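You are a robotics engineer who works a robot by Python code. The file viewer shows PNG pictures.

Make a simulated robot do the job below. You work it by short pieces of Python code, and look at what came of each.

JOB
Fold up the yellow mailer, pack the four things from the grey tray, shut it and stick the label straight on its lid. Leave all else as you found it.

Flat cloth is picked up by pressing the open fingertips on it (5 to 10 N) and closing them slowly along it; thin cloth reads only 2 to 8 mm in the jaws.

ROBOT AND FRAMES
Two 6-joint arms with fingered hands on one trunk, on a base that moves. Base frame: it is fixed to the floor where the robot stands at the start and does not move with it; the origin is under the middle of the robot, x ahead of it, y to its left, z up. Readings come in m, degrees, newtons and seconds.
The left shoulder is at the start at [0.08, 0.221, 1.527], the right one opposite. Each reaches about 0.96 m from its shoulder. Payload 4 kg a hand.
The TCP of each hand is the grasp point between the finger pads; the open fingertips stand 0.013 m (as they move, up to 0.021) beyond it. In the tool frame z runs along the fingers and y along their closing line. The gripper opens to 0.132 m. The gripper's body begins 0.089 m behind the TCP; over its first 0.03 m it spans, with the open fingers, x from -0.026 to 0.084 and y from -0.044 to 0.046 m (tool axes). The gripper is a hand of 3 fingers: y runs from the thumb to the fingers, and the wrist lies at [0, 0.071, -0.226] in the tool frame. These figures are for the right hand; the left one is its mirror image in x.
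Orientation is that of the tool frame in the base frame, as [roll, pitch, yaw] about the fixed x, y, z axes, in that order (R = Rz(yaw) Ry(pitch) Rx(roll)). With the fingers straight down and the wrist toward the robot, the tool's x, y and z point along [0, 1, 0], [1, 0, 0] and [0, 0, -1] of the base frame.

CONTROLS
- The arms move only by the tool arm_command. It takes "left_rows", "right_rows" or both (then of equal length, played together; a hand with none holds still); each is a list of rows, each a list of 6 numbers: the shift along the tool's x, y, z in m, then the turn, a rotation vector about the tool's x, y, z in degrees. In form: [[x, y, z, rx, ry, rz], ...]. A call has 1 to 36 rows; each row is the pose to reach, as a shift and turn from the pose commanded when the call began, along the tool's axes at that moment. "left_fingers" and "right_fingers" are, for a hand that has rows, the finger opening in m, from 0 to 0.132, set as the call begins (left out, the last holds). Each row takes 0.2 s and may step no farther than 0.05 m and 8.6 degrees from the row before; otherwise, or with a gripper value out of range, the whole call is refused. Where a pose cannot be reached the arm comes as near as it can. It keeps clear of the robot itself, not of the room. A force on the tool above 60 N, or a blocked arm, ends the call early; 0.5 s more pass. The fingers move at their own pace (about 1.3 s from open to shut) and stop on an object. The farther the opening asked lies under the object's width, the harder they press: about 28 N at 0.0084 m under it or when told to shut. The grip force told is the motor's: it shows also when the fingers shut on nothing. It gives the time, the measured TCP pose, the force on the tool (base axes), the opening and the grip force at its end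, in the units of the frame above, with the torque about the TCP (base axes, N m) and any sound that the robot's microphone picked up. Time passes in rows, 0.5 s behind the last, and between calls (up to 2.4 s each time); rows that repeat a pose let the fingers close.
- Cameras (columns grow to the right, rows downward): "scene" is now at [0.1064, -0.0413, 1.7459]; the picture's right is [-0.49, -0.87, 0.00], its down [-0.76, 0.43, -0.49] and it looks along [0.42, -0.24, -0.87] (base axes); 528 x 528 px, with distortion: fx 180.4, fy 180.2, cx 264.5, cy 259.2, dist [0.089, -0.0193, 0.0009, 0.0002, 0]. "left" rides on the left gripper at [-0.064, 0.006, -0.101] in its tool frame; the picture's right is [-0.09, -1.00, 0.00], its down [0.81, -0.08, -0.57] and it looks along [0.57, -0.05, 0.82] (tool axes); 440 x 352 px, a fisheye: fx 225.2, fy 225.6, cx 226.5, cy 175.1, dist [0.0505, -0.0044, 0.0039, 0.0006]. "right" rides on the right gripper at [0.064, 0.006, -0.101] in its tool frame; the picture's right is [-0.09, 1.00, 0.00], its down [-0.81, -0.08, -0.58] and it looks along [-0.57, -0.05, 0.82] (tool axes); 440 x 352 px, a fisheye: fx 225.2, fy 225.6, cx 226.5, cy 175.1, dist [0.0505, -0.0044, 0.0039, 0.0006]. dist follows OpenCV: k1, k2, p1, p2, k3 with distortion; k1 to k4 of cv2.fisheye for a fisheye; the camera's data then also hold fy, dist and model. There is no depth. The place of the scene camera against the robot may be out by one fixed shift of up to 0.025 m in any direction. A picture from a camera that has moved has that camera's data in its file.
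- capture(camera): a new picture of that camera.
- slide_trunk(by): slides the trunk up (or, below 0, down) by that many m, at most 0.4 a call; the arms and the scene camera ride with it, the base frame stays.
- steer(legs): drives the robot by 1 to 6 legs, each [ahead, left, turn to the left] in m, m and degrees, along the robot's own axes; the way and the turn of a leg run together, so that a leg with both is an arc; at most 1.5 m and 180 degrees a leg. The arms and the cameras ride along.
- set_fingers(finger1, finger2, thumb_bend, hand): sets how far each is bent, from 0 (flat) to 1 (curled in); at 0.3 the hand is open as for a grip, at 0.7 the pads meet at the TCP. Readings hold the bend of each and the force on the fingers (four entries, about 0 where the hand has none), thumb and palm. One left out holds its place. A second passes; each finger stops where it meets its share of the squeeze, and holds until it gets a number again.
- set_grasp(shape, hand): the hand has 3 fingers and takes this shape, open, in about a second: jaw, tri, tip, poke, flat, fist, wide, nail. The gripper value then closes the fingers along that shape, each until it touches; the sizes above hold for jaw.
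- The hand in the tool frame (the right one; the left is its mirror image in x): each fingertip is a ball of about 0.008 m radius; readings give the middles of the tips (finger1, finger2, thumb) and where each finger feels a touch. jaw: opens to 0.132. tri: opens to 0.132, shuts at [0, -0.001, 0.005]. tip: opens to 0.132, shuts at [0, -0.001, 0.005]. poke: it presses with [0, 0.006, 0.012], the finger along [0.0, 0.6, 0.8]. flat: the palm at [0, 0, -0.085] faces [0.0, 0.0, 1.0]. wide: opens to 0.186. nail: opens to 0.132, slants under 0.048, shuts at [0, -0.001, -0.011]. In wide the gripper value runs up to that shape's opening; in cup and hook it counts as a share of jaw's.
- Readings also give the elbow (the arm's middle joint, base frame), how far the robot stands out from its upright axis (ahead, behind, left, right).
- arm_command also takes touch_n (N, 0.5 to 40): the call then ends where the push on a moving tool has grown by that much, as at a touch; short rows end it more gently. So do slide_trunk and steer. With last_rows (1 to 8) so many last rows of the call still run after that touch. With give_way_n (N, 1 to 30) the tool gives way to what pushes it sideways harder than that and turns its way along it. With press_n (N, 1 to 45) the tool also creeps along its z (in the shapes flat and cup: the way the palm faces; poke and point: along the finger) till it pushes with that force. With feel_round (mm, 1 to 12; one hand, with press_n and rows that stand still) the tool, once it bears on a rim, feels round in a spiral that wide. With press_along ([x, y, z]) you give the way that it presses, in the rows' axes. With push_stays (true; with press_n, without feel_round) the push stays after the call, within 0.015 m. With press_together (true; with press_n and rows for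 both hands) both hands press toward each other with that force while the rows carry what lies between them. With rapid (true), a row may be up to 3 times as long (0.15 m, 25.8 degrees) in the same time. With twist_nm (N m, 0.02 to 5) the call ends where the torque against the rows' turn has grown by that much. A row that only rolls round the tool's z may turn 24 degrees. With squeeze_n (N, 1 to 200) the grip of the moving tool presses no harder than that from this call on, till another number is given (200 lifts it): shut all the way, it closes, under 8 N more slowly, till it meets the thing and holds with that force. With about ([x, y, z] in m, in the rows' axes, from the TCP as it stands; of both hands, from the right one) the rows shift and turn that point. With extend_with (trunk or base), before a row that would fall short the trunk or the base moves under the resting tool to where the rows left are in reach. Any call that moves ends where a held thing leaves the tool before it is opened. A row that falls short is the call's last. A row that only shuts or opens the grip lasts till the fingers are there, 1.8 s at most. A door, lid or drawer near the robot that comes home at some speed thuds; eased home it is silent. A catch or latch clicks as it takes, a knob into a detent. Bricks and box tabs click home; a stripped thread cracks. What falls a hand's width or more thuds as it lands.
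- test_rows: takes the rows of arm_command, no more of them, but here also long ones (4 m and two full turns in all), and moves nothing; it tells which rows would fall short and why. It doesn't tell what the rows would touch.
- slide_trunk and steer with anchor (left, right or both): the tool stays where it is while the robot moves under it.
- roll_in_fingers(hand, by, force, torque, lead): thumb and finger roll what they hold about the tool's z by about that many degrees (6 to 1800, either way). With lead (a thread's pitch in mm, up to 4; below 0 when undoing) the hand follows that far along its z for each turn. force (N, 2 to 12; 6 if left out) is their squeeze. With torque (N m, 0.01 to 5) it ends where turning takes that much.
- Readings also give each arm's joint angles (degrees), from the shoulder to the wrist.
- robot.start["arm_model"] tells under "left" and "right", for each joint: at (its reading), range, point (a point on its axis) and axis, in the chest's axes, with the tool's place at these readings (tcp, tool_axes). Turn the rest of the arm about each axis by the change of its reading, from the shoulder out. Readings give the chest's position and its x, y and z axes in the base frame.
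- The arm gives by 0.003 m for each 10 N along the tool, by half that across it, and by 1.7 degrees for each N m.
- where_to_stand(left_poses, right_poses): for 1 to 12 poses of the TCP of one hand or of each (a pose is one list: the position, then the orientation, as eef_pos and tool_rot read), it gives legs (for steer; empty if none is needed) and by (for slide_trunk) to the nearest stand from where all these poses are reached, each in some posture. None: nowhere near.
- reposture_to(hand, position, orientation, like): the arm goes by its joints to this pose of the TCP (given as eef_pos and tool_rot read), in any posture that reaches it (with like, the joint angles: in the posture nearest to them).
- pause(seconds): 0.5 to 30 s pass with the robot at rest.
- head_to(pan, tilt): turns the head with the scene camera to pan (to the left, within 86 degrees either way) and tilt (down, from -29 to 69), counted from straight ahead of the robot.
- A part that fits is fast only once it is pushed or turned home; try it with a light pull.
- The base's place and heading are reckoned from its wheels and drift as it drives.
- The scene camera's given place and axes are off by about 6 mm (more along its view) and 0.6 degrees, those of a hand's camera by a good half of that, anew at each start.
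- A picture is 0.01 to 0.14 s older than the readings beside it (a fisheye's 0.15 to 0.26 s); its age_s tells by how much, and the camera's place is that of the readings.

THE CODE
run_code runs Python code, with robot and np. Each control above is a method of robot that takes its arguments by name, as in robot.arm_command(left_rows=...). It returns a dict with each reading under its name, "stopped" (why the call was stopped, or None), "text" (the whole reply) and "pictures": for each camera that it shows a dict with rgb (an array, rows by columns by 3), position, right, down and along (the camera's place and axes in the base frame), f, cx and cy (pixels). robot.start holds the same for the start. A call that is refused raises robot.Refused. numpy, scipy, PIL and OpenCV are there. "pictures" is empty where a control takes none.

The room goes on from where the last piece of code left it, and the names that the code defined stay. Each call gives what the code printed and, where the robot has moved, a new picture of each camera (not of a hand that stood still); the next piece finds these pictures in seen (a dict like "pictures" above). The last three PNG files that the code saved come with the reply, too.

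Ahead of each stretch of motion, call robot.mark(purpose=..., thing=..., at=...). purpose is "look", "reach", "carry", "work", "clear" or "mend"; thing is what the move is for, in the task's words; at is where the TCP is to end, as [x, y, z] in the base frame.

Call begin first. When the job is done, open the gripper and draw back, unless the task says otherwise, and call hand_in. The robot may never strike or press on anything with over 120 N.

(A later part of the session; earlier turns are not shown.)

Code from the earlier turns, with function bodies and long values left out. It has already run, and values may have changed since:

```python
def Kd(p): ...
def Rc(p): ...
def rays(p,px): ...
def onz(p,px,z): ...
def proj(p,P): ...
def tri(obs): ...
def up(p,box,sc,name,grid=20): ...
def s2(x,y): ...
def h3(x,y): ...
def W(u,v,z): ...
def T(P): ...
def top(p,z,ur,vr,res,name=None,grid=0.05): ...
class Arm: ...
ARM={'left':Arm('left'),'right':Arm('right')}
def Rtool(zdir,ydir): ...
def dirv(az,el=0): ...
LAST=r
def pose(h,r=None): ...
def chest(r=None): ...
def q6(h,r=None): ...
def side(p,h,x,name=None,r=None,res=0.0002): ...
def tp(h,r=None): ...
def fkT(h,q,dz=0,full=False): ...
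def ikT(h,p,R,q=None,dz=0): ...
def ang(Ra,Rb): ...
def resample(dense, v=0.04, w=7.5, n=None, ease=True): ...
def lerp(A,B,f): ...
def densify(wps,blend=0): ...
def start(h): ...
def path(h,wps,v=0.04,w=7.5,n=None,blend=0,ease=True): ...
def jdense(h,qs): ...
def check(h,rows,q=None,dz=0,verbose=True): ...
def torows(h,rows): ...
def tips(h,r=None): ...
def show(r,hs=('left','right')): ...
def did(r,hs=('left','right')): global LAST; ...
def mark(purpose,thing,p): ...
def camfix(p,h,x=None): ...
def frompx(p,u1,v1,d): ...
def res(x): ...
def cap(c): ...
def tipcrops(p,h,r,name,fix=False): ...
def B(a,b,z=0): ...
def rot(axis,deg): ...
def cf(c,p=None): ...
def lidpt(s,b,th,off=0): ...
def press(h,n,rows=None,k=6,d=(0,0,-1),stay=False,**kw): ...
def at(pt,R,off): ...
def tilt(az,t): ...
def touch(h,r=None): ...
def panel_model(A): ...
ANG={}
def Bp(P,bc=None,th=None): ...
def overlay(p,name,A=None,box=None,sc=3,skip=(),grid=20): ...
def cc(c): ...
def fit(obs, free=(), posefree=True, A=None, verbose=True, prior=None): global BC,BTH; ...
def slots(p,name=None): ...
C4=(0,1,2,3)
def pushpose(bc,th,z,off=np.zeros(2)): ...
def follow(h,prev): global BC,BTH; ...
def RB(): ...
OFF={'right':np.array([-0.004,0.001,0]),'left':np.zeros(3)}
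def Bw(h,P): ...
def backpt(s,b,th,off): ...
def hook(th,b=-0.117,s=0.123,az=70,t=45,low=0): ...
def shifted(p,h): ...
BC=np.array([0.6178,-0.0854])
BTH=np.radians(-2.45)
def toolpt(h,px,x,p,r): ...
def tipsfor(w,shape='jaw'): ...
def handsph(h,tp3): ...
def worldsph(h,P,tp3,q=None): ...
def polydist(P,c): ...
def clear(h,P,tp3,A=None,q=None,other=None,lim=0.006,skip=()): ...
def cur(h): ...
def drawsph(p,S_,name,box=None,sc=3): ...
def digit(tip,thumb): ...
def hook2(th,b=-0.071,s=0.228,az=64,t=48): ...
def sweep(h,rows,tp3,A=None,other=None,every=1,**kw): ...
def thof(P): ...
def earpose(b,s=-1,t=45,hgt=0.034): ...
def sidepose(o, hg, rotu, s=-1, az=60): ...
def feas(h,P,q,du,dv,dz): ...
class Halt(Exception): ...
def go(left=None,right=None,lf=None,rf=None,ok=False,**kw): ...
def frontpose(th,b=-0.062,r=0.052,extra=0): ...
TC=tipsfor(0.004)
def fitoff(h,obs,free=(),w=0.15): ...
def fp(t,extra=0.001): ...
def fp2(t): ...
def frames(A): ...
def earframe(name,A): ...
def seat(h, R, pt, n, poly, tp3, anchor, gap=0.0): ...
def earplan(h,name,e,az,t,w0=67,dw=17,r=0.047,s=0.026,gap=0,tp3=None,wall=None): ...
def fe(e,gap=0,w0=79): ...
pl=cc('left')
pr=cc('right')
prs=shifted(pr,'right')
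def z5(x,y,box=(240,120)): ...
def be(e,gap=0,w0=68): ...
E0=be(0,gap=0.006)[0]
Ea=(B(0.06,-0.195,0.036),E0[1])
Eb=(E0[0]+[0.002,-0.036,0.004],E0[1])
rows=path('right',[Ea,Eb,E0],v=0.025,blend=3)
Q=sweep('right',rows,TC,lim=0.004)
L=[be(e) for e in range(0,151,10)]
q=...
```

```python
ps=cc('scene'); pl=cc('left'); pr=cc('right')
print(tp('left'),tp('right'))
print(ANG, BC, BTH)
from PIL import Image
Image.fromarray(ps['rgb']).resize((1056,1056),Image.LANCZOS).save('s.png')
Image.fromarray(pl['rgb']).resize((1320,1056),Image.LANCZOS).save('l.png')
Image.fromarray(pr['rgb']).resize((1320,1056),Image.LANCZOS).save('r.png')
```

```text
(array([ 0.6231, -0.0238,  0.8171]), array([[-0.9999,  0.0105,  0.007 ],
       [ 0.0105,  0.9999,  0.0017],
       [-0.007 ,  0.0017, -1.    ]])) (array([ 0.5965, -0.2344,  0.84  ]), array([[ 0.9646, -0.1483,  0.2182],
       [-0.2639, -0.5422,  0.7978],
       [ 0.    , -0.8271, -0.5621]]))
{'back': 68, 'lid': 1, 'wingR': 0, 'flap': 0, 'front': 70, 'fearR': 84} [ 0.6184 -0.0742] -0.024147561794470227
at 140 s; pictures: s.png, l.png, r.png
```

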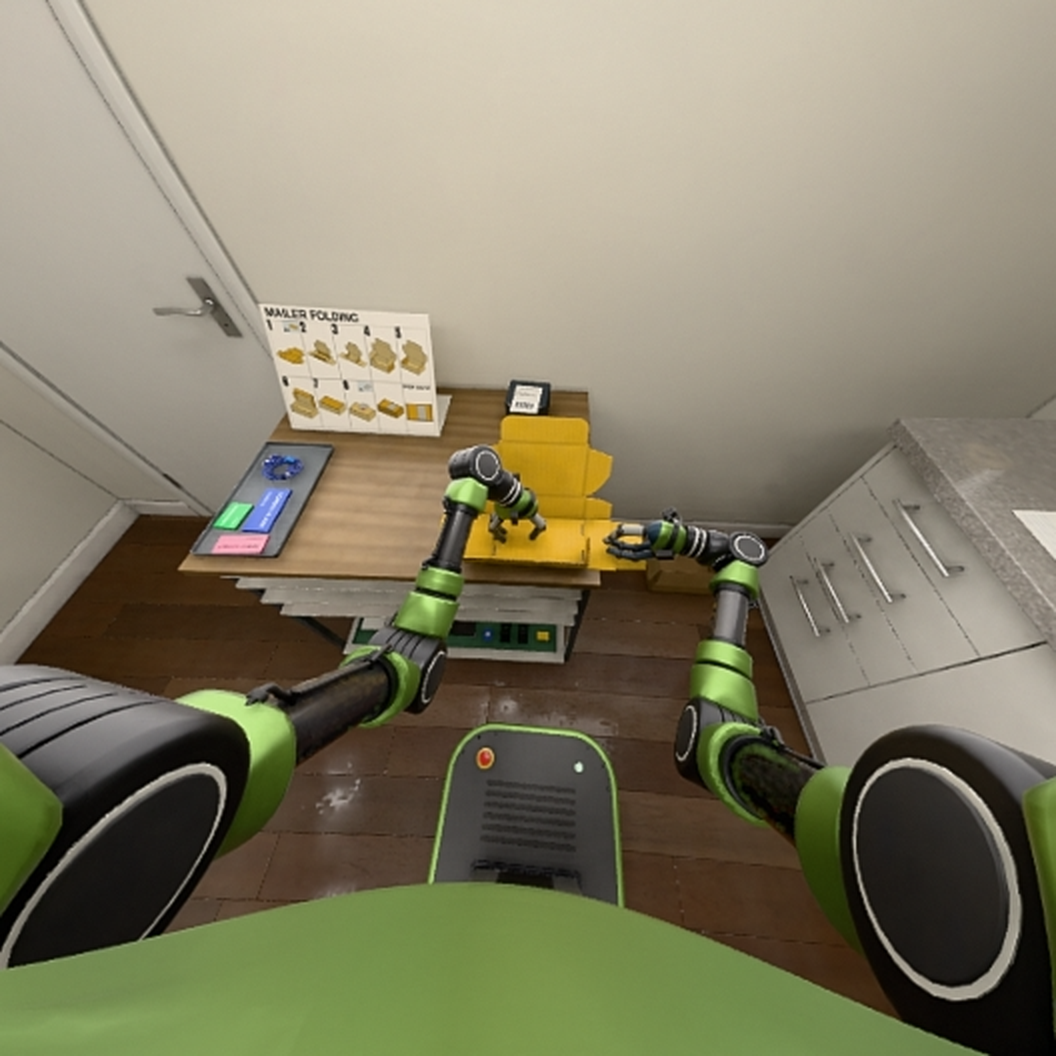

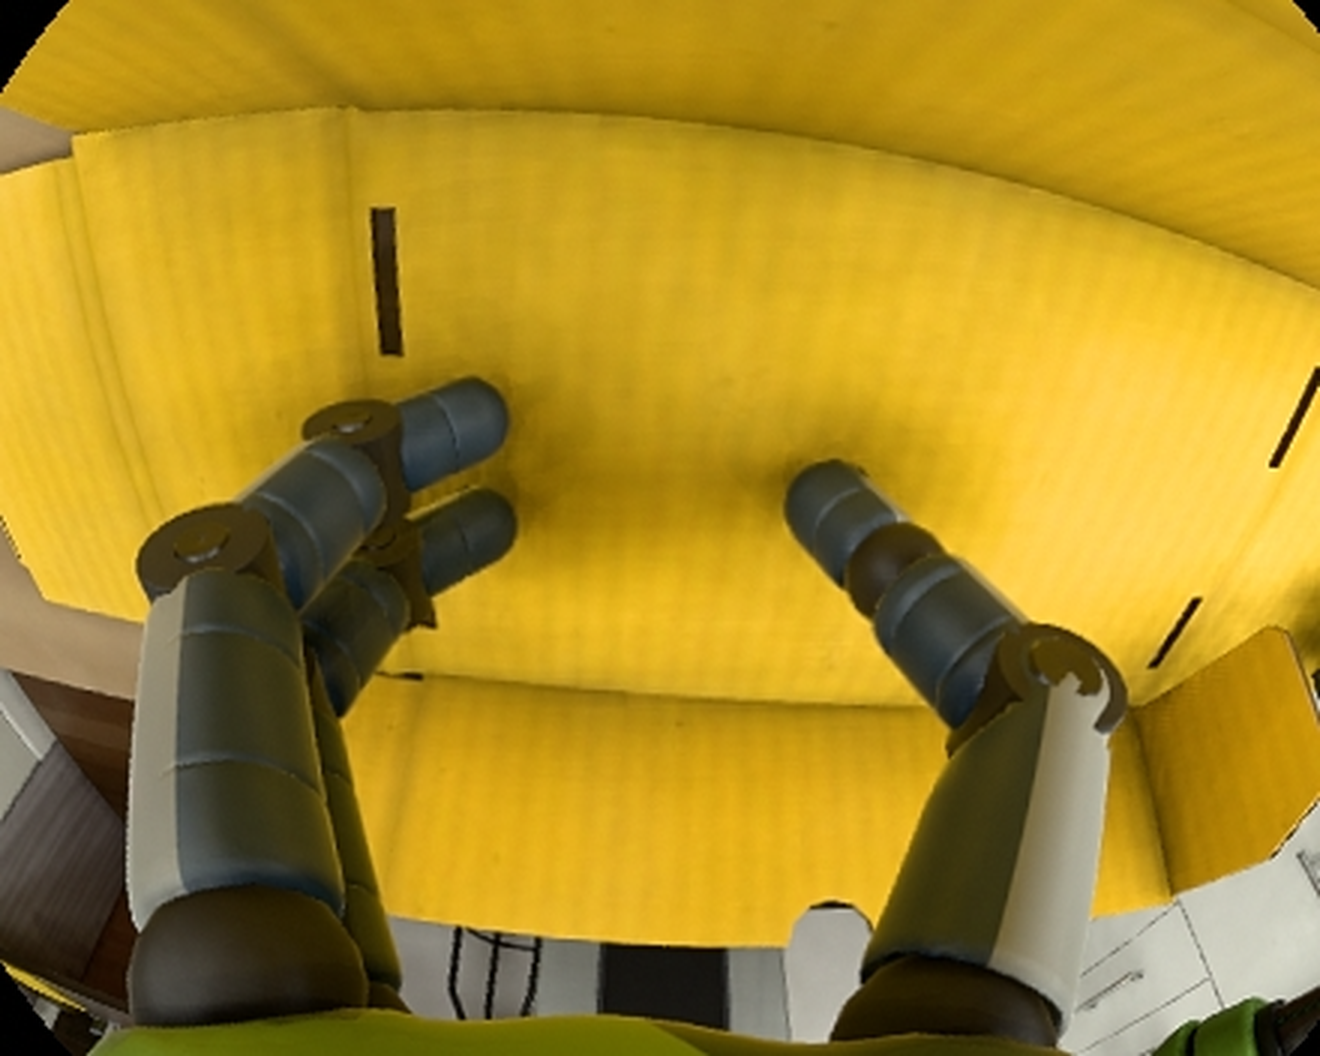

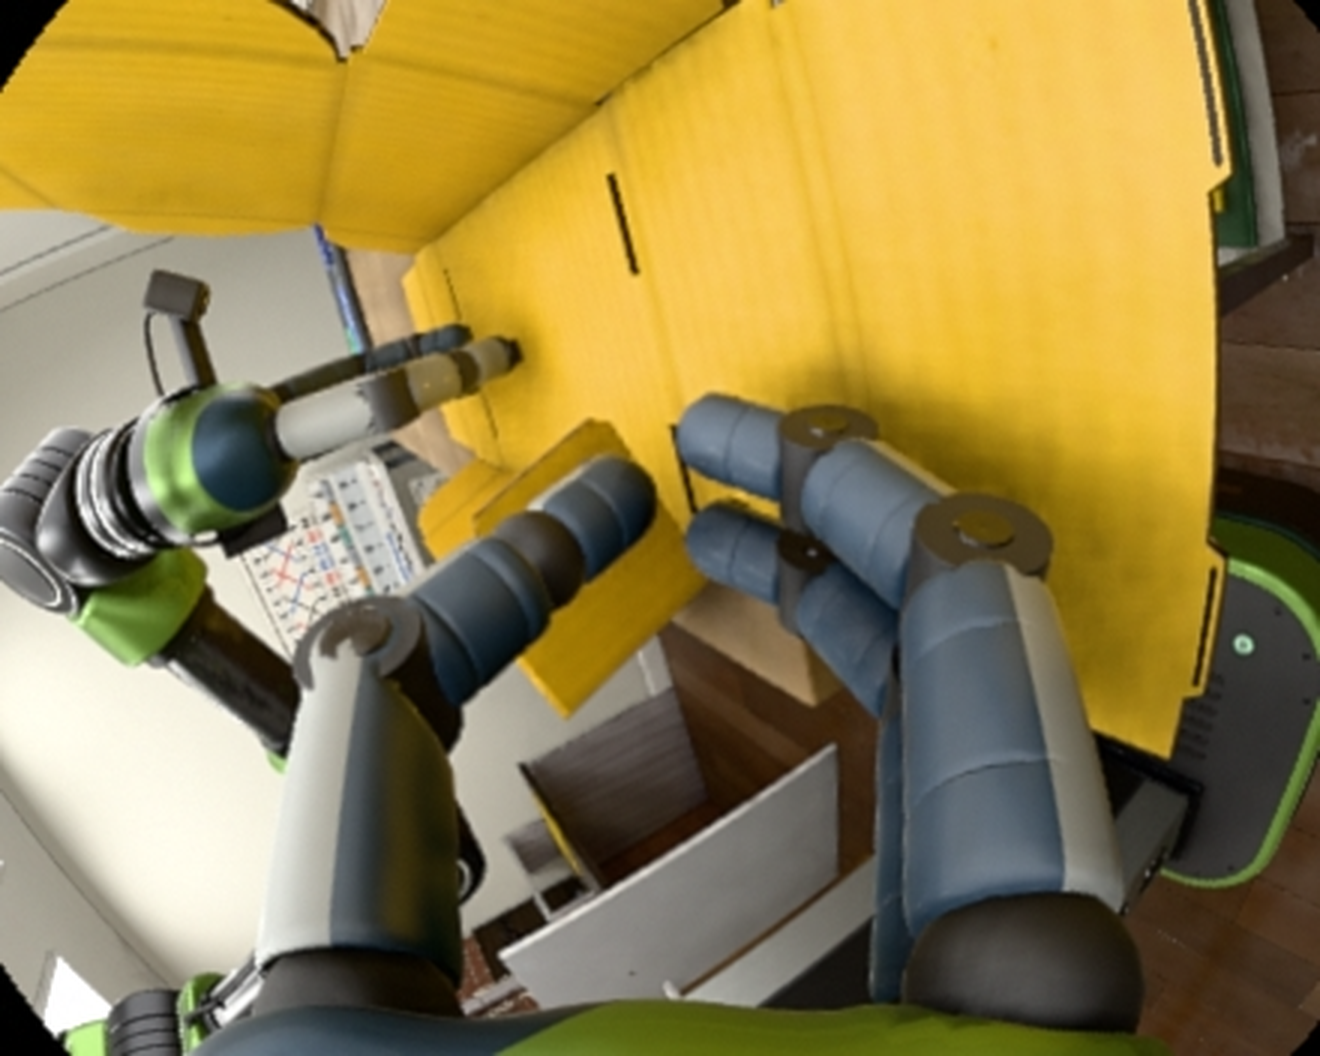

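```python
for p,R in rows: print(p.round(4),R[:,2].round(2),R[:,1].round(2))
Q=sweep('right',rows,TC,other=cur('left'))
for l in L: print(l[0][0].round(4),l[1],l[2], clear('right',l[0],TC,l[1],other=cur('left'),lim=0.003))
print(LAST['text'])
overlay(pr,'r.png'); overlay(pl,'l.png')
```

```text
[ 0.6074 -0.2395  0.8397] [ 0.22  0.79 -0.57] [-0.15 -0.54 -0.82]
[ 0.6292 -0.2497  0.8392] [ 0.23  0.79 -0.57] [-0.16 -0.55 -0.82]
[ 0.651  -0.26    0.8386] [ 0.23  0.78 -0.58] [-0.17 -0.56 -0.81]
[ 0.673  -0.2695  0.8378] [ 0.24  0.77 -0.59] [-0.17 -0.56 -0.81]
[ 0.6966 -0.2685  0.8342] [ 0.24  0.77 -0.59] [-0.18 -0.56 -0.81]
[ 0.7199 -0.265   0.8303] [ 0.24  0.77 -0.59] [-0.18 -0.56 -0.81]
[ 0.7213 -0.242   0.8273] [ 0.24  0.77 -0.59] [-0.18 -0.56 -0.81]
[ 0.7207 -0.23    0.826 ] [ 0.24  0.77 -0.59] [-0.18 -0.56 -0.81]
right rows 8 err 0.0000 margin 19 jump 9 q end [ 15.  28.  52.  94. -90.  80.]
[ 0.7151 -0.2299  0.8282] {'back': np.float64(68.0), 'lid': 1, 'wingR': 0, 'flap': 0, 'front': 70, 'fearR': 84, 'bearR': 0} f2m {'f2m-bearR': 1}
[ 0.7007 -0.2326  0.8336] {'back': np.float64(77.19153902811394), 'lid': 1, 'wingR': 0, 'flap': 0, 'front': 70, 'fearR': 84, 'bearR': 10} f2m {'f2m-bearR': 1, 'f2t-bearR': 3}
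[ 0.6893 -0.2331  0.8341] {'back': 78, 'lid': 1, 'wingR': 0, 'flap': 0, 'front': 70, 'fearR': 84, 'bearR': 20} f2m {'f2m-bearR': 1, 'f2t-bearR': 1}
[ 0.6792 -0.2319  0.8342] {'back': 78, 'lid': 1, 'wingR': 0, 'flap': 0, 'front': 70, 'fearR': 84, 'bearR': 30} f2t {'f2m-bearR': 2, 'f2t-bearR': 1}
[ 0.6697 -0.2285  0.8362] {'back': 78, 'lid': 1, 'wingR': 0, 'flap': 0, 'front': 70, 'fearR': 84, 'bearR': 40} f2t {'thm-bearR': 3, 'f2m-bearR': 3, 'f2t-bearR': 1}
[ 0.662  -0.2237  0.8384] {'back': np.float64(76.99902653561155), 'lid': 1, 'wingR': 0, 'flap': 0, 'front': 70, 'fearR': 84, 'bearR': 50} thm {'thm-bearR': 1, 'tht-bearR': 2, 'f2t-bearR': 2}
[ 0.6567 -0.2187  0.8408] {'back': np.float64(75.0), 'lid': 1, 'wingR': 0, 'flap': 0, 'front': 70, 'fearR': 84, 'bearR': 60} thm {'thm-bearR': 1, 'tht-bearR': 1}
[ 0.6526 -0.2127  0.8435] {'back': np.float64(72.78828200655937), 'lid': 1, 'wingR': 0, 'flap': 0, 'front': 70, 'fearR': 84, 'bearR': 70} tht {'thm-bearR': 1, 'tht-bearR': 1}
[ 0.6496 -0.2052  0.8464] {'back': np.float64(70.43107448733703), 'lid': 1, 'wingR': 0, 'flap': 0, 'front': 70, 'fearR': 84, 'bearR': 80} tht {'thm-bearR': 2, 'tht-bearR': 1}
[ 0.6482 -0.1971  0.8491] {'back': np.float64(68.0), 'lid': 1, 'wingR': 0, 'flap': 0, 'front': 70, 'fearR': 84, 'bearR': 90} tht {'thm-bearR': 2, 'tht-bearR': 1}
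[ 0.6485 -0.1875  0.8514] {'back': np.float64(65.56892551266297), 'lid': 1, 'wingR': 0, 'flap': 0, 'front': 70, 'fearR': 84, 'bearR': 100} tht {'thm-bearR': 2, 'tht-bearR': 1}
[ 0.6505 -0.1778  0.8529] {'back': np.float64(63.21171799344064), 'lid': 1, 'wingR': 0, 'flap': 0, 'front': 70, 'fearR': 84, 'bearR': 110} tht {'thm-bearR': 3, 'tht-bearR': 1}
[ 0.6543 -0.1678  0.8531] {'back': np.float64(61.0), 'lid': 1, 'wingR': 0, 'flap': 0, 'front': 70, 'fearR': 84, 'bearR': 120} tht {'thm-bearR': 3, 'tht-bearR': 1}
[ 0.659  -0.1594  0.8525] {'back': np.float64(59.00097346438845), 'lid': 1, 'wingR': 0, 'flap': 0, 'front': 70, 'fearR': 84, 'bearR': 130} f1t {'f1t-bearR': 1, 'tht-bearR': 2}
[ 0.6626 -0.1535  0.8519] {'back': np.float64(57.27537779633431), 'lid': 1, 'wingR': 0, 'flap': 0, 'front': 70, 'fearR': 84, 'bearR': 140} f1t {'f1t-bearR': 1}
[ 0.6669 -0.1476  0.8504] {'back': np.float64(55.875644347017854), 'lid': 1, 'wingR': 0, 'flap': 0, 'front': 70, 'fearR': 84, 'bearR': 150} f1t {'f1t-bearR': 1}
clock: 139.6
left_eef_pos: [0.5786, -0.2324, 0.8171]
left_tool_rot: [179.9, 0.4, 159.7]
left_wrist_force: [-3.6, 1.5, 27.1]
left_still pressing with: 27
left_ft_torque: [0.24, 0.08, 0.06]
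left_gripper_width: 0.0507
left_finger_force: 0.0
left_shape: wide
left_bend: [0.54, 0.55, 0.55]
left_finger forces: [5.4, 11.4, 0.1, 0.0, 10.5, 0.1]
left_fingertips: [[-0.0122, 0.0346, 0.005], [0.0121, 0.0328, 0.0045], [0.0002, -0.0334, 0.0038]]
left_touch: [[-0.0098, 0.0342, 0.0143], [0.0137, 0.0325, 0.0142], [0.0013, -0.0373, 0.014]]
left_joint angles: [-10.3, 17.5, 0.0, 92.0, 39.4, -97.6, 111.1]
left_elbow: [0.3187, 0.0115, 0.9629]
right_eef_pos: [0.4826, -0.4218, 0.84]
right_tool_rot: [-124.2, 0.0, -35.0]
right_wrist_force: [0.0, -0.2, -0.6]
right_ft_torque: [0.0, 0.03, 0.02]
right_gripper_width: 0.0031
right_finger_force: 0.2
right_shape: jaw
right_bend: [0.69, 0.69, 0.69]
right_finger forces: [0.0, 0.0, 0.1, 0.0, 0.0, 0.1]
right_fingertips: [[0.0116, 0.0112, 0.0055], [-0.0116, 0.01, 0.005], [-0.0003, -0.0113, 0.0045]]
right_joint angles: [20.0, 8.0, 0.0, 82.2, 95.9, -96.4, 90.9]
right_elbow: [0.0952, -0.3783, 0.9438]
right joints allow a turn about the tool's z of: [70.0, -30.0]
trunk travel left (down, up): [-0.563, 0.277]
robot x, y, heading: [0.0369, -0.0821, -21.9]
stands out: [0.647, 0.29, 0.303, 0.42]
chest position: [0.0344, -0.0863, 1.3096]
chest axes: [[0.9305, -0.3663, 0.0004], [0.3663, 0.9305, 0.0007], [-0.0007, -0.0005, 1.0]]
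head pan, tilt: [4.9, 55.0]
at 140 s; pictures: r.png, l.png
```

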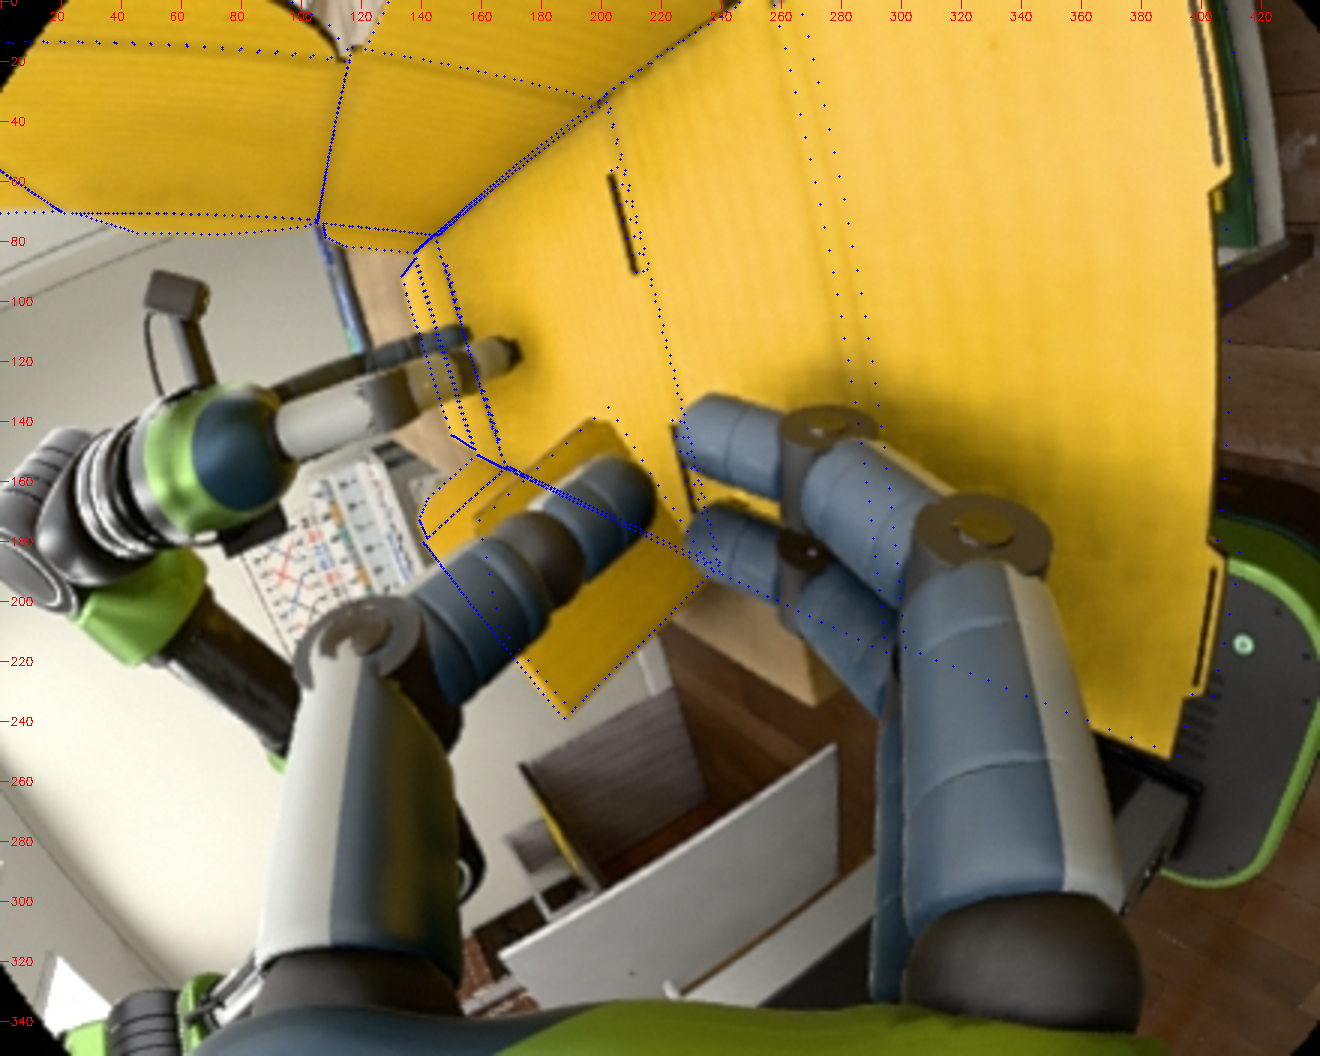

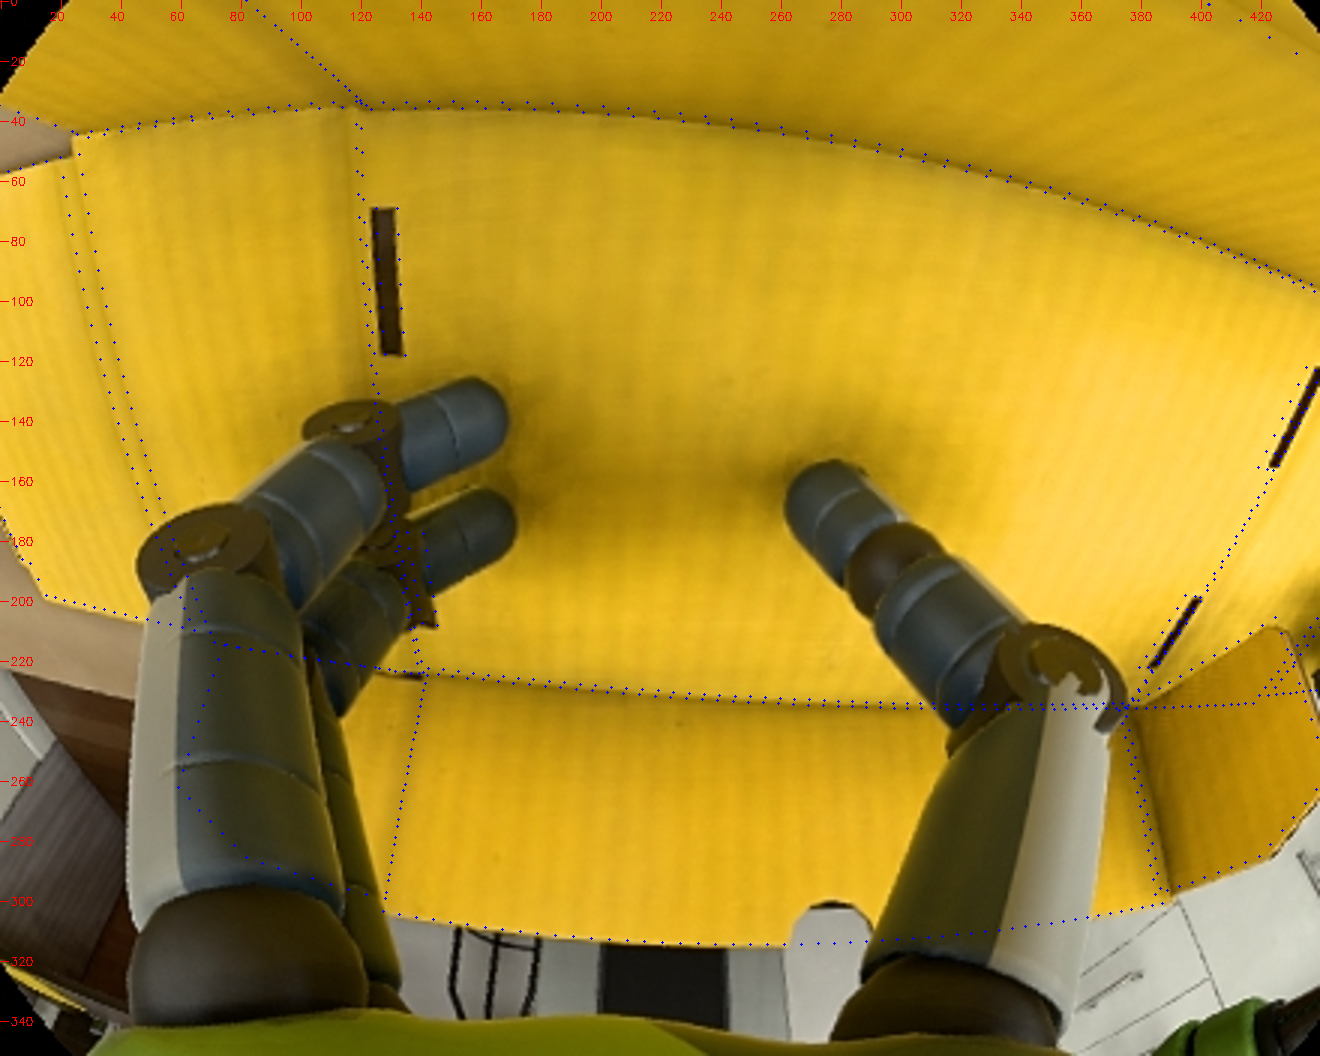

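```python
mark('reach','back right ear of the mailer',rows[-1][0]); go(right=rows)
mark('work','back right ear of the mailer',L[-1][0][0])
r_=path('right',[l[0] for l in L],v=0.010,w=5,blend=1); print(len(r_)); go(right=r_)
```

```text
t 141.8 stopped: None
  > right joints allow a turn about the tool's z of: [70.0, -50.0]
  right p [ 0.7196 -0.2298  0.824 ] z [ 0.24  0.77 -0.58] y [-0.17 -0.56 -0.81] F [-0.6  0.3 -0.3] w 0.0031 ff [0.1, 0.0, 0.1, 0.0, 0.1, 0.1] q [ 14.  28.  52.  94. -90.  80.]
     tips [[0.73, -0.2353, 0.8117], [0.708, -0.228, 0.8129], [0.7223, -0.2199, 0.8305]]
16
t 145.6 stopped: None
  > right joints allow a turn about the tool's z of: [70.0, -40.0]
  right p [ 0.6694 -0.1472  0.8506] z [ 0.1   0.78 -0.62] y [-0.08 -0.61 -0.79] F [-1.1 -0.9  0.7] w 0.003 ff [0.9, 0.0, 0.0, 0.0, 0.0, 0.0] q [  7.  21.  69.  92. -91.  90.]
     tips [[0.6814, -0.1512, 0.8396], [0.6576, -0.1479, 0.8397], [0.6705, -0.1367, 0.8567]]
at 146 s; pictures: scene, right
```

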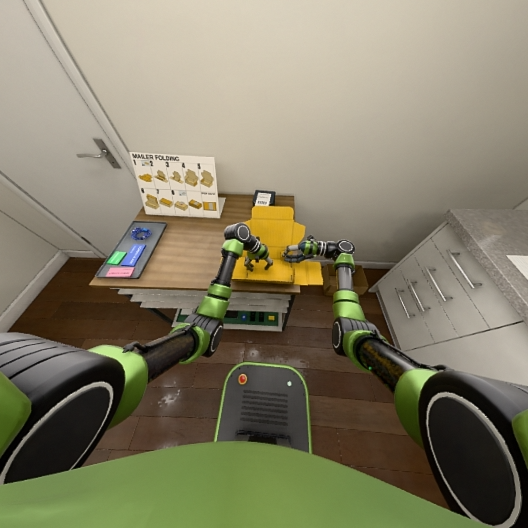

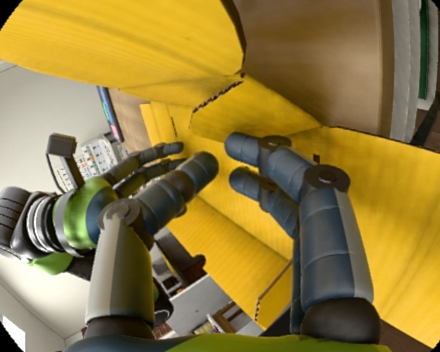

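```python
pr=cc('right'); pl=cc('left')
A=dict(ANG); A.update(bearR=150,back=56)
overlay(pr,'r.png',A); overlay(pl,'l.png',A)
```

```text
at 146 s; pictures: r.png, l.png
```

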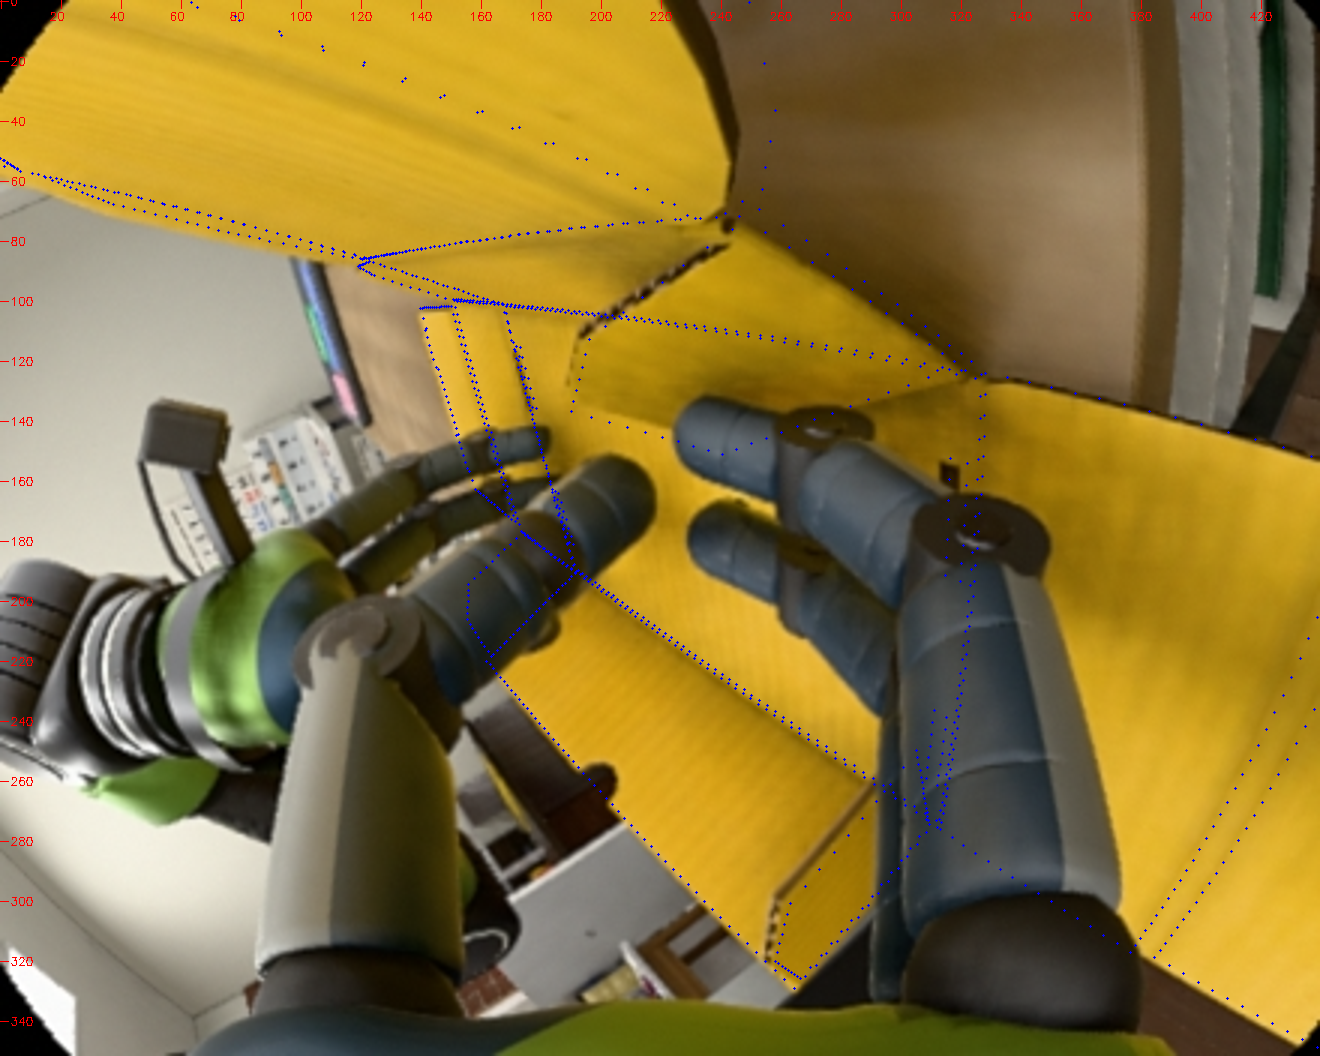

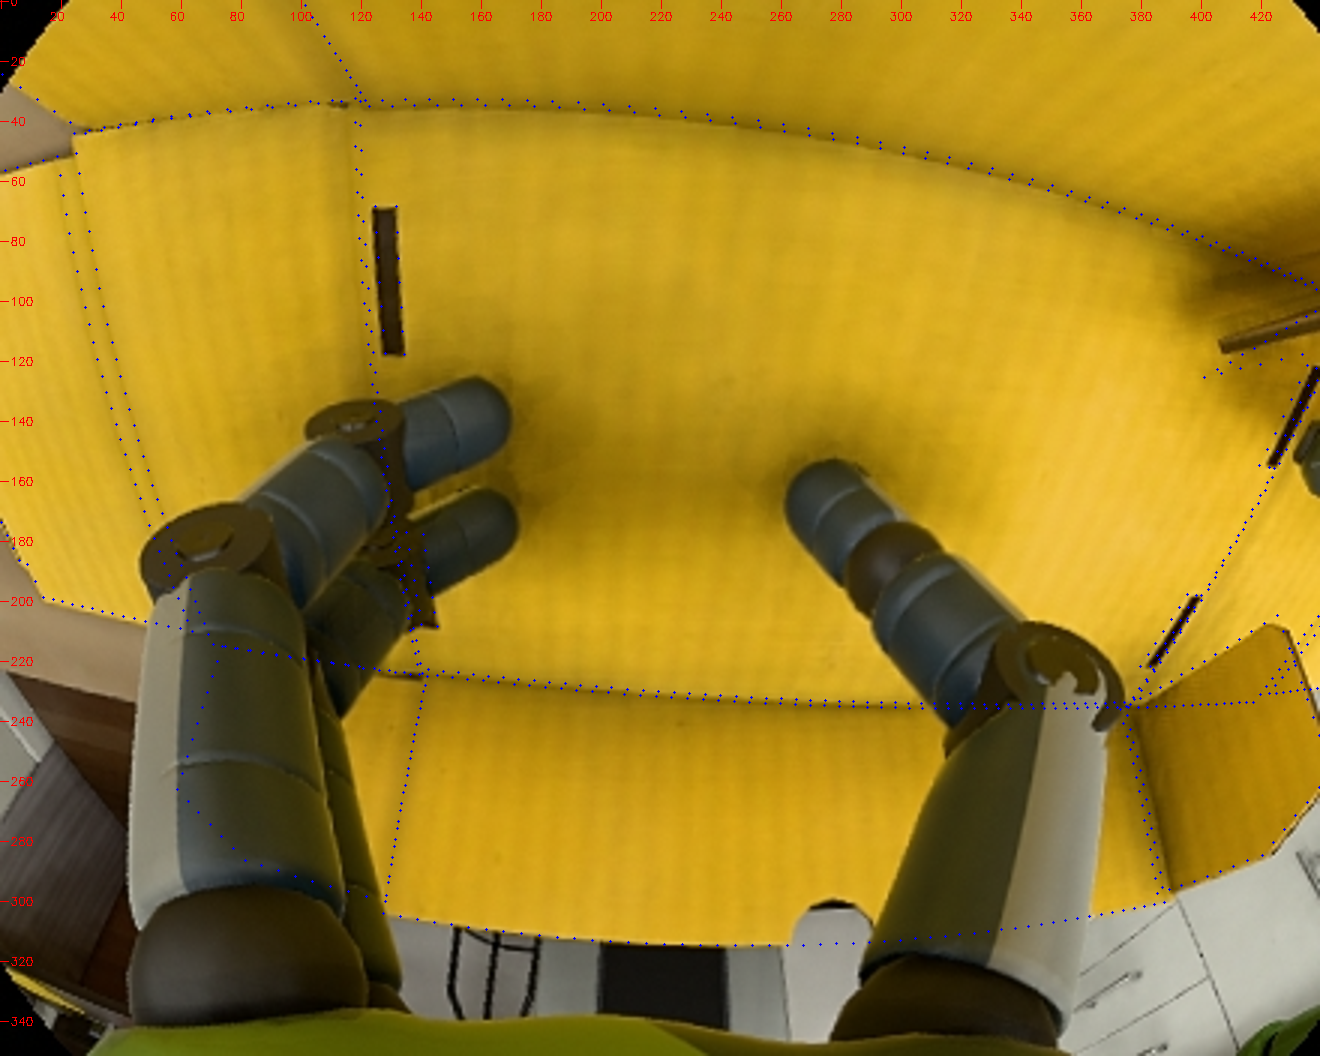

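```python
def inframe(s,A):
    n_='L' if s>0 else 'R'; P=Bp(panel_model(A)['in'+n_]); o=(P[0]+P[11])/2; er=(P[5]+P[6])/2-o; er/=np.linalg.norm(er); ea=P[0]-P[11]; ea/=np.linalg.norm(ea)
    n=np.cross(ea,er)*s; return o,er,ea,n,P
def flp(s,out,inn,az,t,r=0.045,a=0,gap=0,tp3=None):
    h='left' if s>0 else 'right'; n_='L' if s>0 else 'R'; A=dict(ANG); A['out'+n_]=out; A['in'+n_]=inn; tp3=TC if tp3 is None else tp3
    o,er,ea,n,P=inframe(s,A); R=RB()@tilt(az,t)
    P_,who=seat(h,R,o+er*r+ea*a,n,P,tp3,tp3.mean(0),gap); return P_,A,who
ANG.update(bearR=86,back=66)
print(inframe(-1,ANG)[:4])
S1=[flp(-1,o,0,np.interp(o,[0,90],[64,70]),np.interp(o,[0,30,90],[86,84,70]),r=np.interp(o,[0,60],[0.047,0.043])) for o in range(0,91,10)]
S1+=[flp(-1,90+min(i,16)*0.5,i,70,np.interp(i,[0,50],[70,60]),r=0.043) for i in (8,16,26,36,46)]
q=q6('right')
for l in S1:
    q,e=ikT('right',*l[0],q); print(l[0][0].round(4),l[1]['outR'],l[1]['inR'],l[2],q.round(),round(ARM['right'].margin(q)),'%.4f'%e, clear('right',l[0],TC,l[1],q,other=cur('left'),lim=0.005))
```

```text
(array([ 0.6141, -0.2522,  0.802 ]), array([-0.0241, -0.9997,  0.    ]), array([ 0.9997, -0.0241,  0.    ]), array([-0.,  0.,  1.]))
[ 0.611  -0.3021  0.7631] 0 0 thm [  29.   34.    2.  112. -115.   44.] 0 0.0170 {'thm-inR': 1}
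[ 0.6109 -0.3056  0.791 ] 10 0 thm [  29.   37.    2.  110. -115.   44.] 0 0.0345 {'thm-inR': 1}
[ 0.611  -0.3037  0.8169] 20 0 thm [  31.  124.    2.  112.  -74. -172.] 0 1.0287 {'thm-inR': 1}
[ 0.6113 -0.2971  0.8406] 30 0 thm [  33.  124.    2.  103.  -68. -172.] 0 0.9884 {'thm-inR': 1, 'tht-inR': 5}
[ 0.6116 -0.2869  0.8614] 40 0 thm [  32.  124.    2.   93.  -66. -172.] 0 0.9445 {'thm-inR': 1, 'tht-inR': 3}
[ 0.6121 -0.273   0.8796] 50 0 thm [  31.  124.    2.   84.  -68. -172.] 0 0.9024 {'thm-inR': 1, 'tht-inR': 2}
[ 0.6126 -0.256   0.8948] 60 0 tht [  29.  124.    2.   77.  -72. -172.] 0 0.8666 {'thm-inR': 1, 'tht-inR': 1}
[ 0.6131 -0.2378  0.9067] 70 0 tht [  27.  124.    2.   72.  -76. -172.] 0 0.8383 {'thm-inR': 2, 'tht-inR': 1}
[ 0.6137 -0.2177  0.915 ] 80 0 tht [  24.  124.    2.   69.  -81. -172.] 0 0.8176 {'thm-inR': 3, 'tht-inR': 1}
[ 0.6143 -0.196   0.9194] 90 0 tht [  22.  124.    2.   67.  -85. -172.] 0 0.8038 {'thm-inR': 3, 'tht-inR': 1, 'f2t-inR': 3}
[ 0.6147 -0.1808  0.9209] 94.0 8 f2t [  19.  124.    2.   67.  -88. -172.] 0 0.7955 {'f2m-inR': 5, 'tht-inR': 3, 'f2t-inR': 1}
[ 0.6151 -0.1669  0.9204] 98.0 16 f2t [  17.  124.    2.   66.  -91. -172.] 0 0.7911 {'f2m-inR': 4, 'f2t-inR': 1}
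[ 0.6154 -0.159   0.919 ] 98.0 26 f2t [  16.  124.    2.   66.  -93. -172.] 0 0.7882 {'f2m-inR': 3, 'f2t-inR': 1}
[ 0.6156 -0.1514  0.9164] 98.0 36 f2t [  14.  124.    2.   66.  -95. -172.] 0 0.7869 {'f2m-inR': 3, 'f2t-inR': 1}
[ 0.6159 -0.1443  0.9126] 98.0 46 f2t [  13.  124.    2.   66.  -95. -172.] 0 0.7869 {'f2m-inR': 2, 'f2t-inR': 1}
at 146 s; pictures: none, as the robot has not moved
```

```python
for az in (45,50,55,60):
  for t in (70,76,82):
    l=flp(-1,0,0,az,t,r=0.047,gap=0.004); q,e=ikT('right',*l[0],np.array([25,30,10,105,-105,50.])); print(az,t,l[0][0].round(4),l[2],q.round(),round(ARM['right'].margin(q)),'%.4f'%e)
```

```text
45 70 [ 0.6106 -0.3004  0.7567] thm [  30.  124.    2.  120.  -79. -172.] 0 1.1222
45 76 [ 0.6103 -0.3007  0.7563] thm [  30.  124.    2.  117.  -73. -172.] 0 1.1211
45 82 [ 0.61   -0.301   0.7559] thm [  31.  124.    2.  110.  -66. -172.] 0 1.1059
50 70 [ 0.6108 -0.3006  0.7567] thm [  30.  124.    2.  120.  -82. -172.] 0 1.1116
50 76 [ 0.6105 -0.301   0.7563] thm [  30.  124.    2.  117.  -75. -172.] 0 1.1132
50 82 [ 0.6102 -0.3013  0.7559] thm [  31.  124.    2.  110.  -67. -172.] 0 1.0989
55 70 [ 0.611  -0.3008  0.7567] thm [  30.  124.    2.  120.  -85. -172.] 0 1.0996
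55 76 [ 0.6108 -0.3012  0.7563] thm [  30.  124.    2.  116.  -75. -172.] 0 1.1048
55 82 [ 0.6105 -0.3015  0.7559] thm [  31.  124.    2.  101.  -64. -172.] 0 1.0691
60 70 [ 0.6113 -0.301   0.7567] thm [  30.  124.    2.  119.  -86. -172.] 0 1.0906
60 76 [ 0.611  -0.3014  0.7563] thm [  31.  124.    2.  115.  -74. -172.] 0 1.0970
60 82 [ 0.6108 -0.3017  0.7559] thm [  29.   31.    8.  112. -114.   43.] 1 0.0011
at 146 s; pictures: none, as the robot has not moved
```

```python
def flp(s,out,inn,az,t,roll=0,r=0.045,a=0,gap=0,tp3=None):
    h='left' if s>0 else 'right'; n_='L' if s>0 else 'R'; A=dict(ANG); A['out'+n_]=out; A['in'+n_]=inn; tp3=TC if tp3 is None else tp3
    o,er,ea,n,P=inframe(s,A); R=RB()@tilt(az,t)@rot([0,0,1],roll)
    P_,who=seat(h,R,o+er*r+ea*a,n,P,tp3,tp3.mean(0),gap); return P_,A,who
def bestq(h,P,q0=None,dz=0):
    q0=q6(h) if q0 is None else q0
    S_=ikT(h,P[0],P[1],'all',dz)
    if not len(S_): return None
    S_=[s[0] if isinstance(s,tuple) else s for s in S_]
    return min(S_,key=lambda q:np.abs(q-q0).sum())
for roll in (40,60,80):
 for az in (70,85):
  for t in (70,80):
    l=flp(-1,0,0,az,t,roll,r=0.047,gap=0.004); q=bestq('right',l[0]); print(roll,az,t,l[0][0].round(4),l[0][1][:,1].round(2),l[2],None if q is None else (q.round(),round(ARM['right'].margin(q))))
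```

```text
40 70 70 [ 0.6137 -0.3022  0.7604] [-0.69 -0.01 -0.72] thm (array([ 29.,  10.,  58., 107., -80., 103.]), 35)
40 70 80 [ 0.6134 -0.3028  0.7673] [-0.65  0.11 -0.75] thm (array([ 29.,  15.,  45., 116., -87.,  99.]), 28)
40 85 70 [ 0.6147 -0.3019  0.7559] [-0.67 -0.19 -0.72] thm (array([ 28.,  26.,  34., 101., -95.,  98.]), 20)
40 85 80 [ 0.6146 -0.3025  0.7618] [-0.65 -0.06 -0.75] thm None
60 70 70 [ 0.6142 -0.3028  0.7701] [-0.87  0.16 -0.47] thm (array([ 28.,   5.,  69.,  99., -67., 127.]), 45)
60 70 80 [ 0.614  -0.3032  0.7754] [-0.84  0.23 -0.49] thm (array([ 29.,   8.,  59., 110., -72., 122.]), 43)
60 85 70 [ 0.6154 -0.3023  0.7646] [-0.88 -0.07 -0.47] thm (array([ 28.,  17.,  52.,  96., -81., 123.]), 34)
60 85 80 [ 0.6153 -0.3028  0.7709] [-0.87  0.01 -0.49] thm (array([ 29.,  23.,  37., 104., -86., 119.]), 29)
80 70 70 [ 0.6145 -0.3032  0.7706] [-0.94  0.3  -0.16] f2m (array([ 28.,   3.,  76.,  86., -57., 153.]), 19)
80 70 80 [ 0.6143 -0.3035  0.7764] [-0.93  0.33 -0.17] f2m (array([ 29.,   5.,  68.,  98., -61., 147.]), 25)
80 85 70 [ 0.6157 -0.3027  0.7736] [-0.99  0.05 -0.16] f2m (array([ 28.,  13.,  64.,  85., -72., 149.]), 23)
80 85 80 [ 0.6157 -0.303   0.7774] [-0.98  0.08 -0.17] f2m (array([ 29.,  16.,  53.,  94., -75., 145.]), 27)
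at 146 s; pictures: none, as the robot has not moved
```

```python
I=np.interp
S1=[flp(-1,o,0,I(o,[0,90],[76,78]),I(o,[0,30,90],[80,78,66]),I(o,[0,30,90],[60,52,12]),r=I(o,[0,60],[0.046,0.043])) for o in range(0,91,10)]
S1+=[flp(-1,90+min(i,16)*0.5,i,78,I(i,[0,50],[66,56]),I(i,[0,30],[12,0]),r=0.043) for i in (8,16,26,36,46)]
q=bestq('right',S1[0][0])
for l in S1:
    q,e=ikT('right',*l[0],q); print(l[0][0].round(4),l[1]['outR'],l[1]['inR'],l[2],q.round(),round(ARM['right'].margin(q)),'%.4f'%e, clear('right',l[0],TC,l[1],q,other=cur('left'),lim=0.005))
# way out from the ear
back=[be(e,gap=0.001)[0] for e in (135,115,95)]
F0=flp(-1,0,0,76,80,60,r=0.046,gap=0.006)[0]
Rm=lerp(back[-1],F0,0.45)[1]
wps=back+[(np.array([0.642,-0.225,0.848]),lerp(back[-1],F0,0.1)[1]),(np.array([0.625,-0.31,0.838]),Rm),(np.array([0.616,-0.348,0.815]),lerp(back[-1],F0,0.75)[1]),(np.array([0.615,-0.342,F0[0][2]-0.002]),F0[1]),F0]
rows=path('right',wps,v=0.022,w=7,blend=3); print(len(rows))
Q=sweep('right',rows,TC,other=cur('left'),skip=('bearR',))
```

```text
[ 0.6146 -0.3021  0.7774] 0 0 thm [ 29.  13.  53. 108. -77. 123.] 38 0.0000 {'thm-inR': 1}
[ 0.6145 -0.3035  0.8022] 10 0 thm [ 29.  11.  61. 107. -77. 126.] 38 0.0000 {'thm-inR': 1}
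[ 0.6145 -0.3005  0.8251] 20 0 thm [ 29.  10.  67. 106. -77. 128.] 38 0.0000 {'thm-inR': 1, 'tht-inR': 4, 'f2t-inR': 5}
[ 0.6146 -0.2935  0.8465] 30 0 thm [ 28.   8.  72. 106. -77. 129.] 38 0.0000 {'thm-inR': 1, 'tht-inR': 3, 'f2t-inR': 3}
[ 0.6147 -0.2835  0.8652] 40 0 thm [ 27.   8.  76. 106. -78. 126.] 37 0.0000 {'thm-inR': 1, 'tht-inR': 2, 'f2t-inR': 3}
[ 0.6148 -0.2704  0.8818] 50 0 thm [ 25.   7.  80. 106. -79. 123.] 36 0.0000 {'thm-inR': 1, 'tht-inR': 1, 'f2t-inR': 4}
[ 0.6149 -0.2547  0.8957] 60 0 tht [ 23.   7.  83. 106. -80. 120.] 35 0.0000 {'thm-inR': 1, 'tht-inR': 1, 'f2t-inR': 5}
[ 0.6151 -0.2371  0.907 ] 70 0 tht [ 21.   7.  86. 106. -82. 116.] 33 0.0000 {'thm-inR': 2, 'tht-inR': 1}
[ 0.6153 -0.2173  0.9152] 80 0 tht [ 19.   7.  88. 106. -83. 112.] 32 0.0000 {'thm-inR': 2, 'tht-inR': 1, 'f2t-inR': 5}
[ 0.6155 -0.1965  0.9196] 90 0 tht [ 16.   8.  89. 105. -84. 107.] 31 0.0000 {'thm-inR': 3, 'tht-inR': 1, 'f2t-inR': 4}
[ 0.6158 -0.1797  0.9209] 94.0 8 tht [ 14.   8.  91. 103. -84. 105.] 31 0.0000 {'thm-inR': 4, 'tht-inR': 1, 'f2t-inR': 2}
[ 0.616  -0.165   0.9198] 98.0 16 f2t [ 11.   8.  91. 102. -84. 103.] 31 0.0000 {'f2m-inR': 4, 'tht-inR': 4, 'f2t-inR': 1}
[ 0.616  -0.1576  0.9183] 98.0 26 f2t [ 10.   8.  92. 100. -86. 101.] 29 0.0000 {'f2m-inR': 4, 'f2t-inR': 1}
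[ 0.6161 -0.1501  0.9155] 98.0 36 f2t [  9.   8.  92.  98. -86. 100.] 29 0.0000 {'f1t-inR': 5, 'f2m-inR': 3, 'f2t-inR': 1}
[ 0.6163 -0.1431  0.9115] 98.0 46 f2t [  8.   8.  93.  96. -85. 101.] 30 0.0000 {'f1t-inR': 4, 'f2m-inR': 3, 'f2t-inR': 1}
16
right rows 16 err 0.0000 margin 20 jump 5 q end [ 29.  14.  51. 108. -78. 121.]
at 146 s; pictures: none, as the robot has not moved
```

```python
mark('reach','right side wall of the mailer',F0[0]); go(right=rows)
```

```text
t 149.4 stopped: None
  > right joints allow a turn about the tool's z of: [40.0, -30.0]
  right p [ 0.6151 -0.3041  0.769 ] z [ 0.26  0.95 -0.17] y [-0.86  0.15 -0.49] F [ 0.5 -0.   0.2] w 0.0025 ff [0.1, 0.0, 0.0, 0.1, 0.1, 0.1] q [ 29.  14.  50. 108. -78. 121.]
     tips [[0.6135, -0.3003, 0.753], [0.6027, -0.2947, 0.7732], [0.6259, -0.3015, 0.774]]
at 149 s; pictures: scene, right
```

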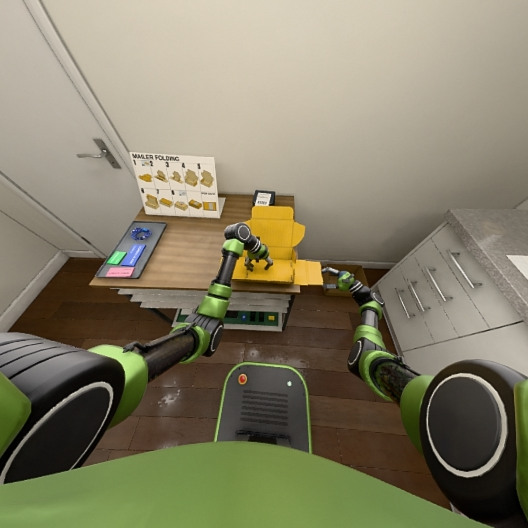

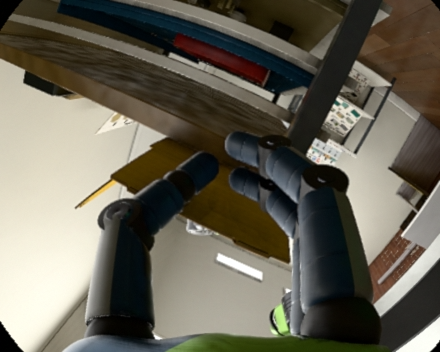

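```python
pr=cc('right'); pl=cc('left'); ps=cc('scene')
overlay(pr,'r.png'); overlay(pl,'l.png'); up(ps,(200,170,380,310),7,'s.png');
```

```text
at 149 s; pictures: r.png, l.png, s.png
```

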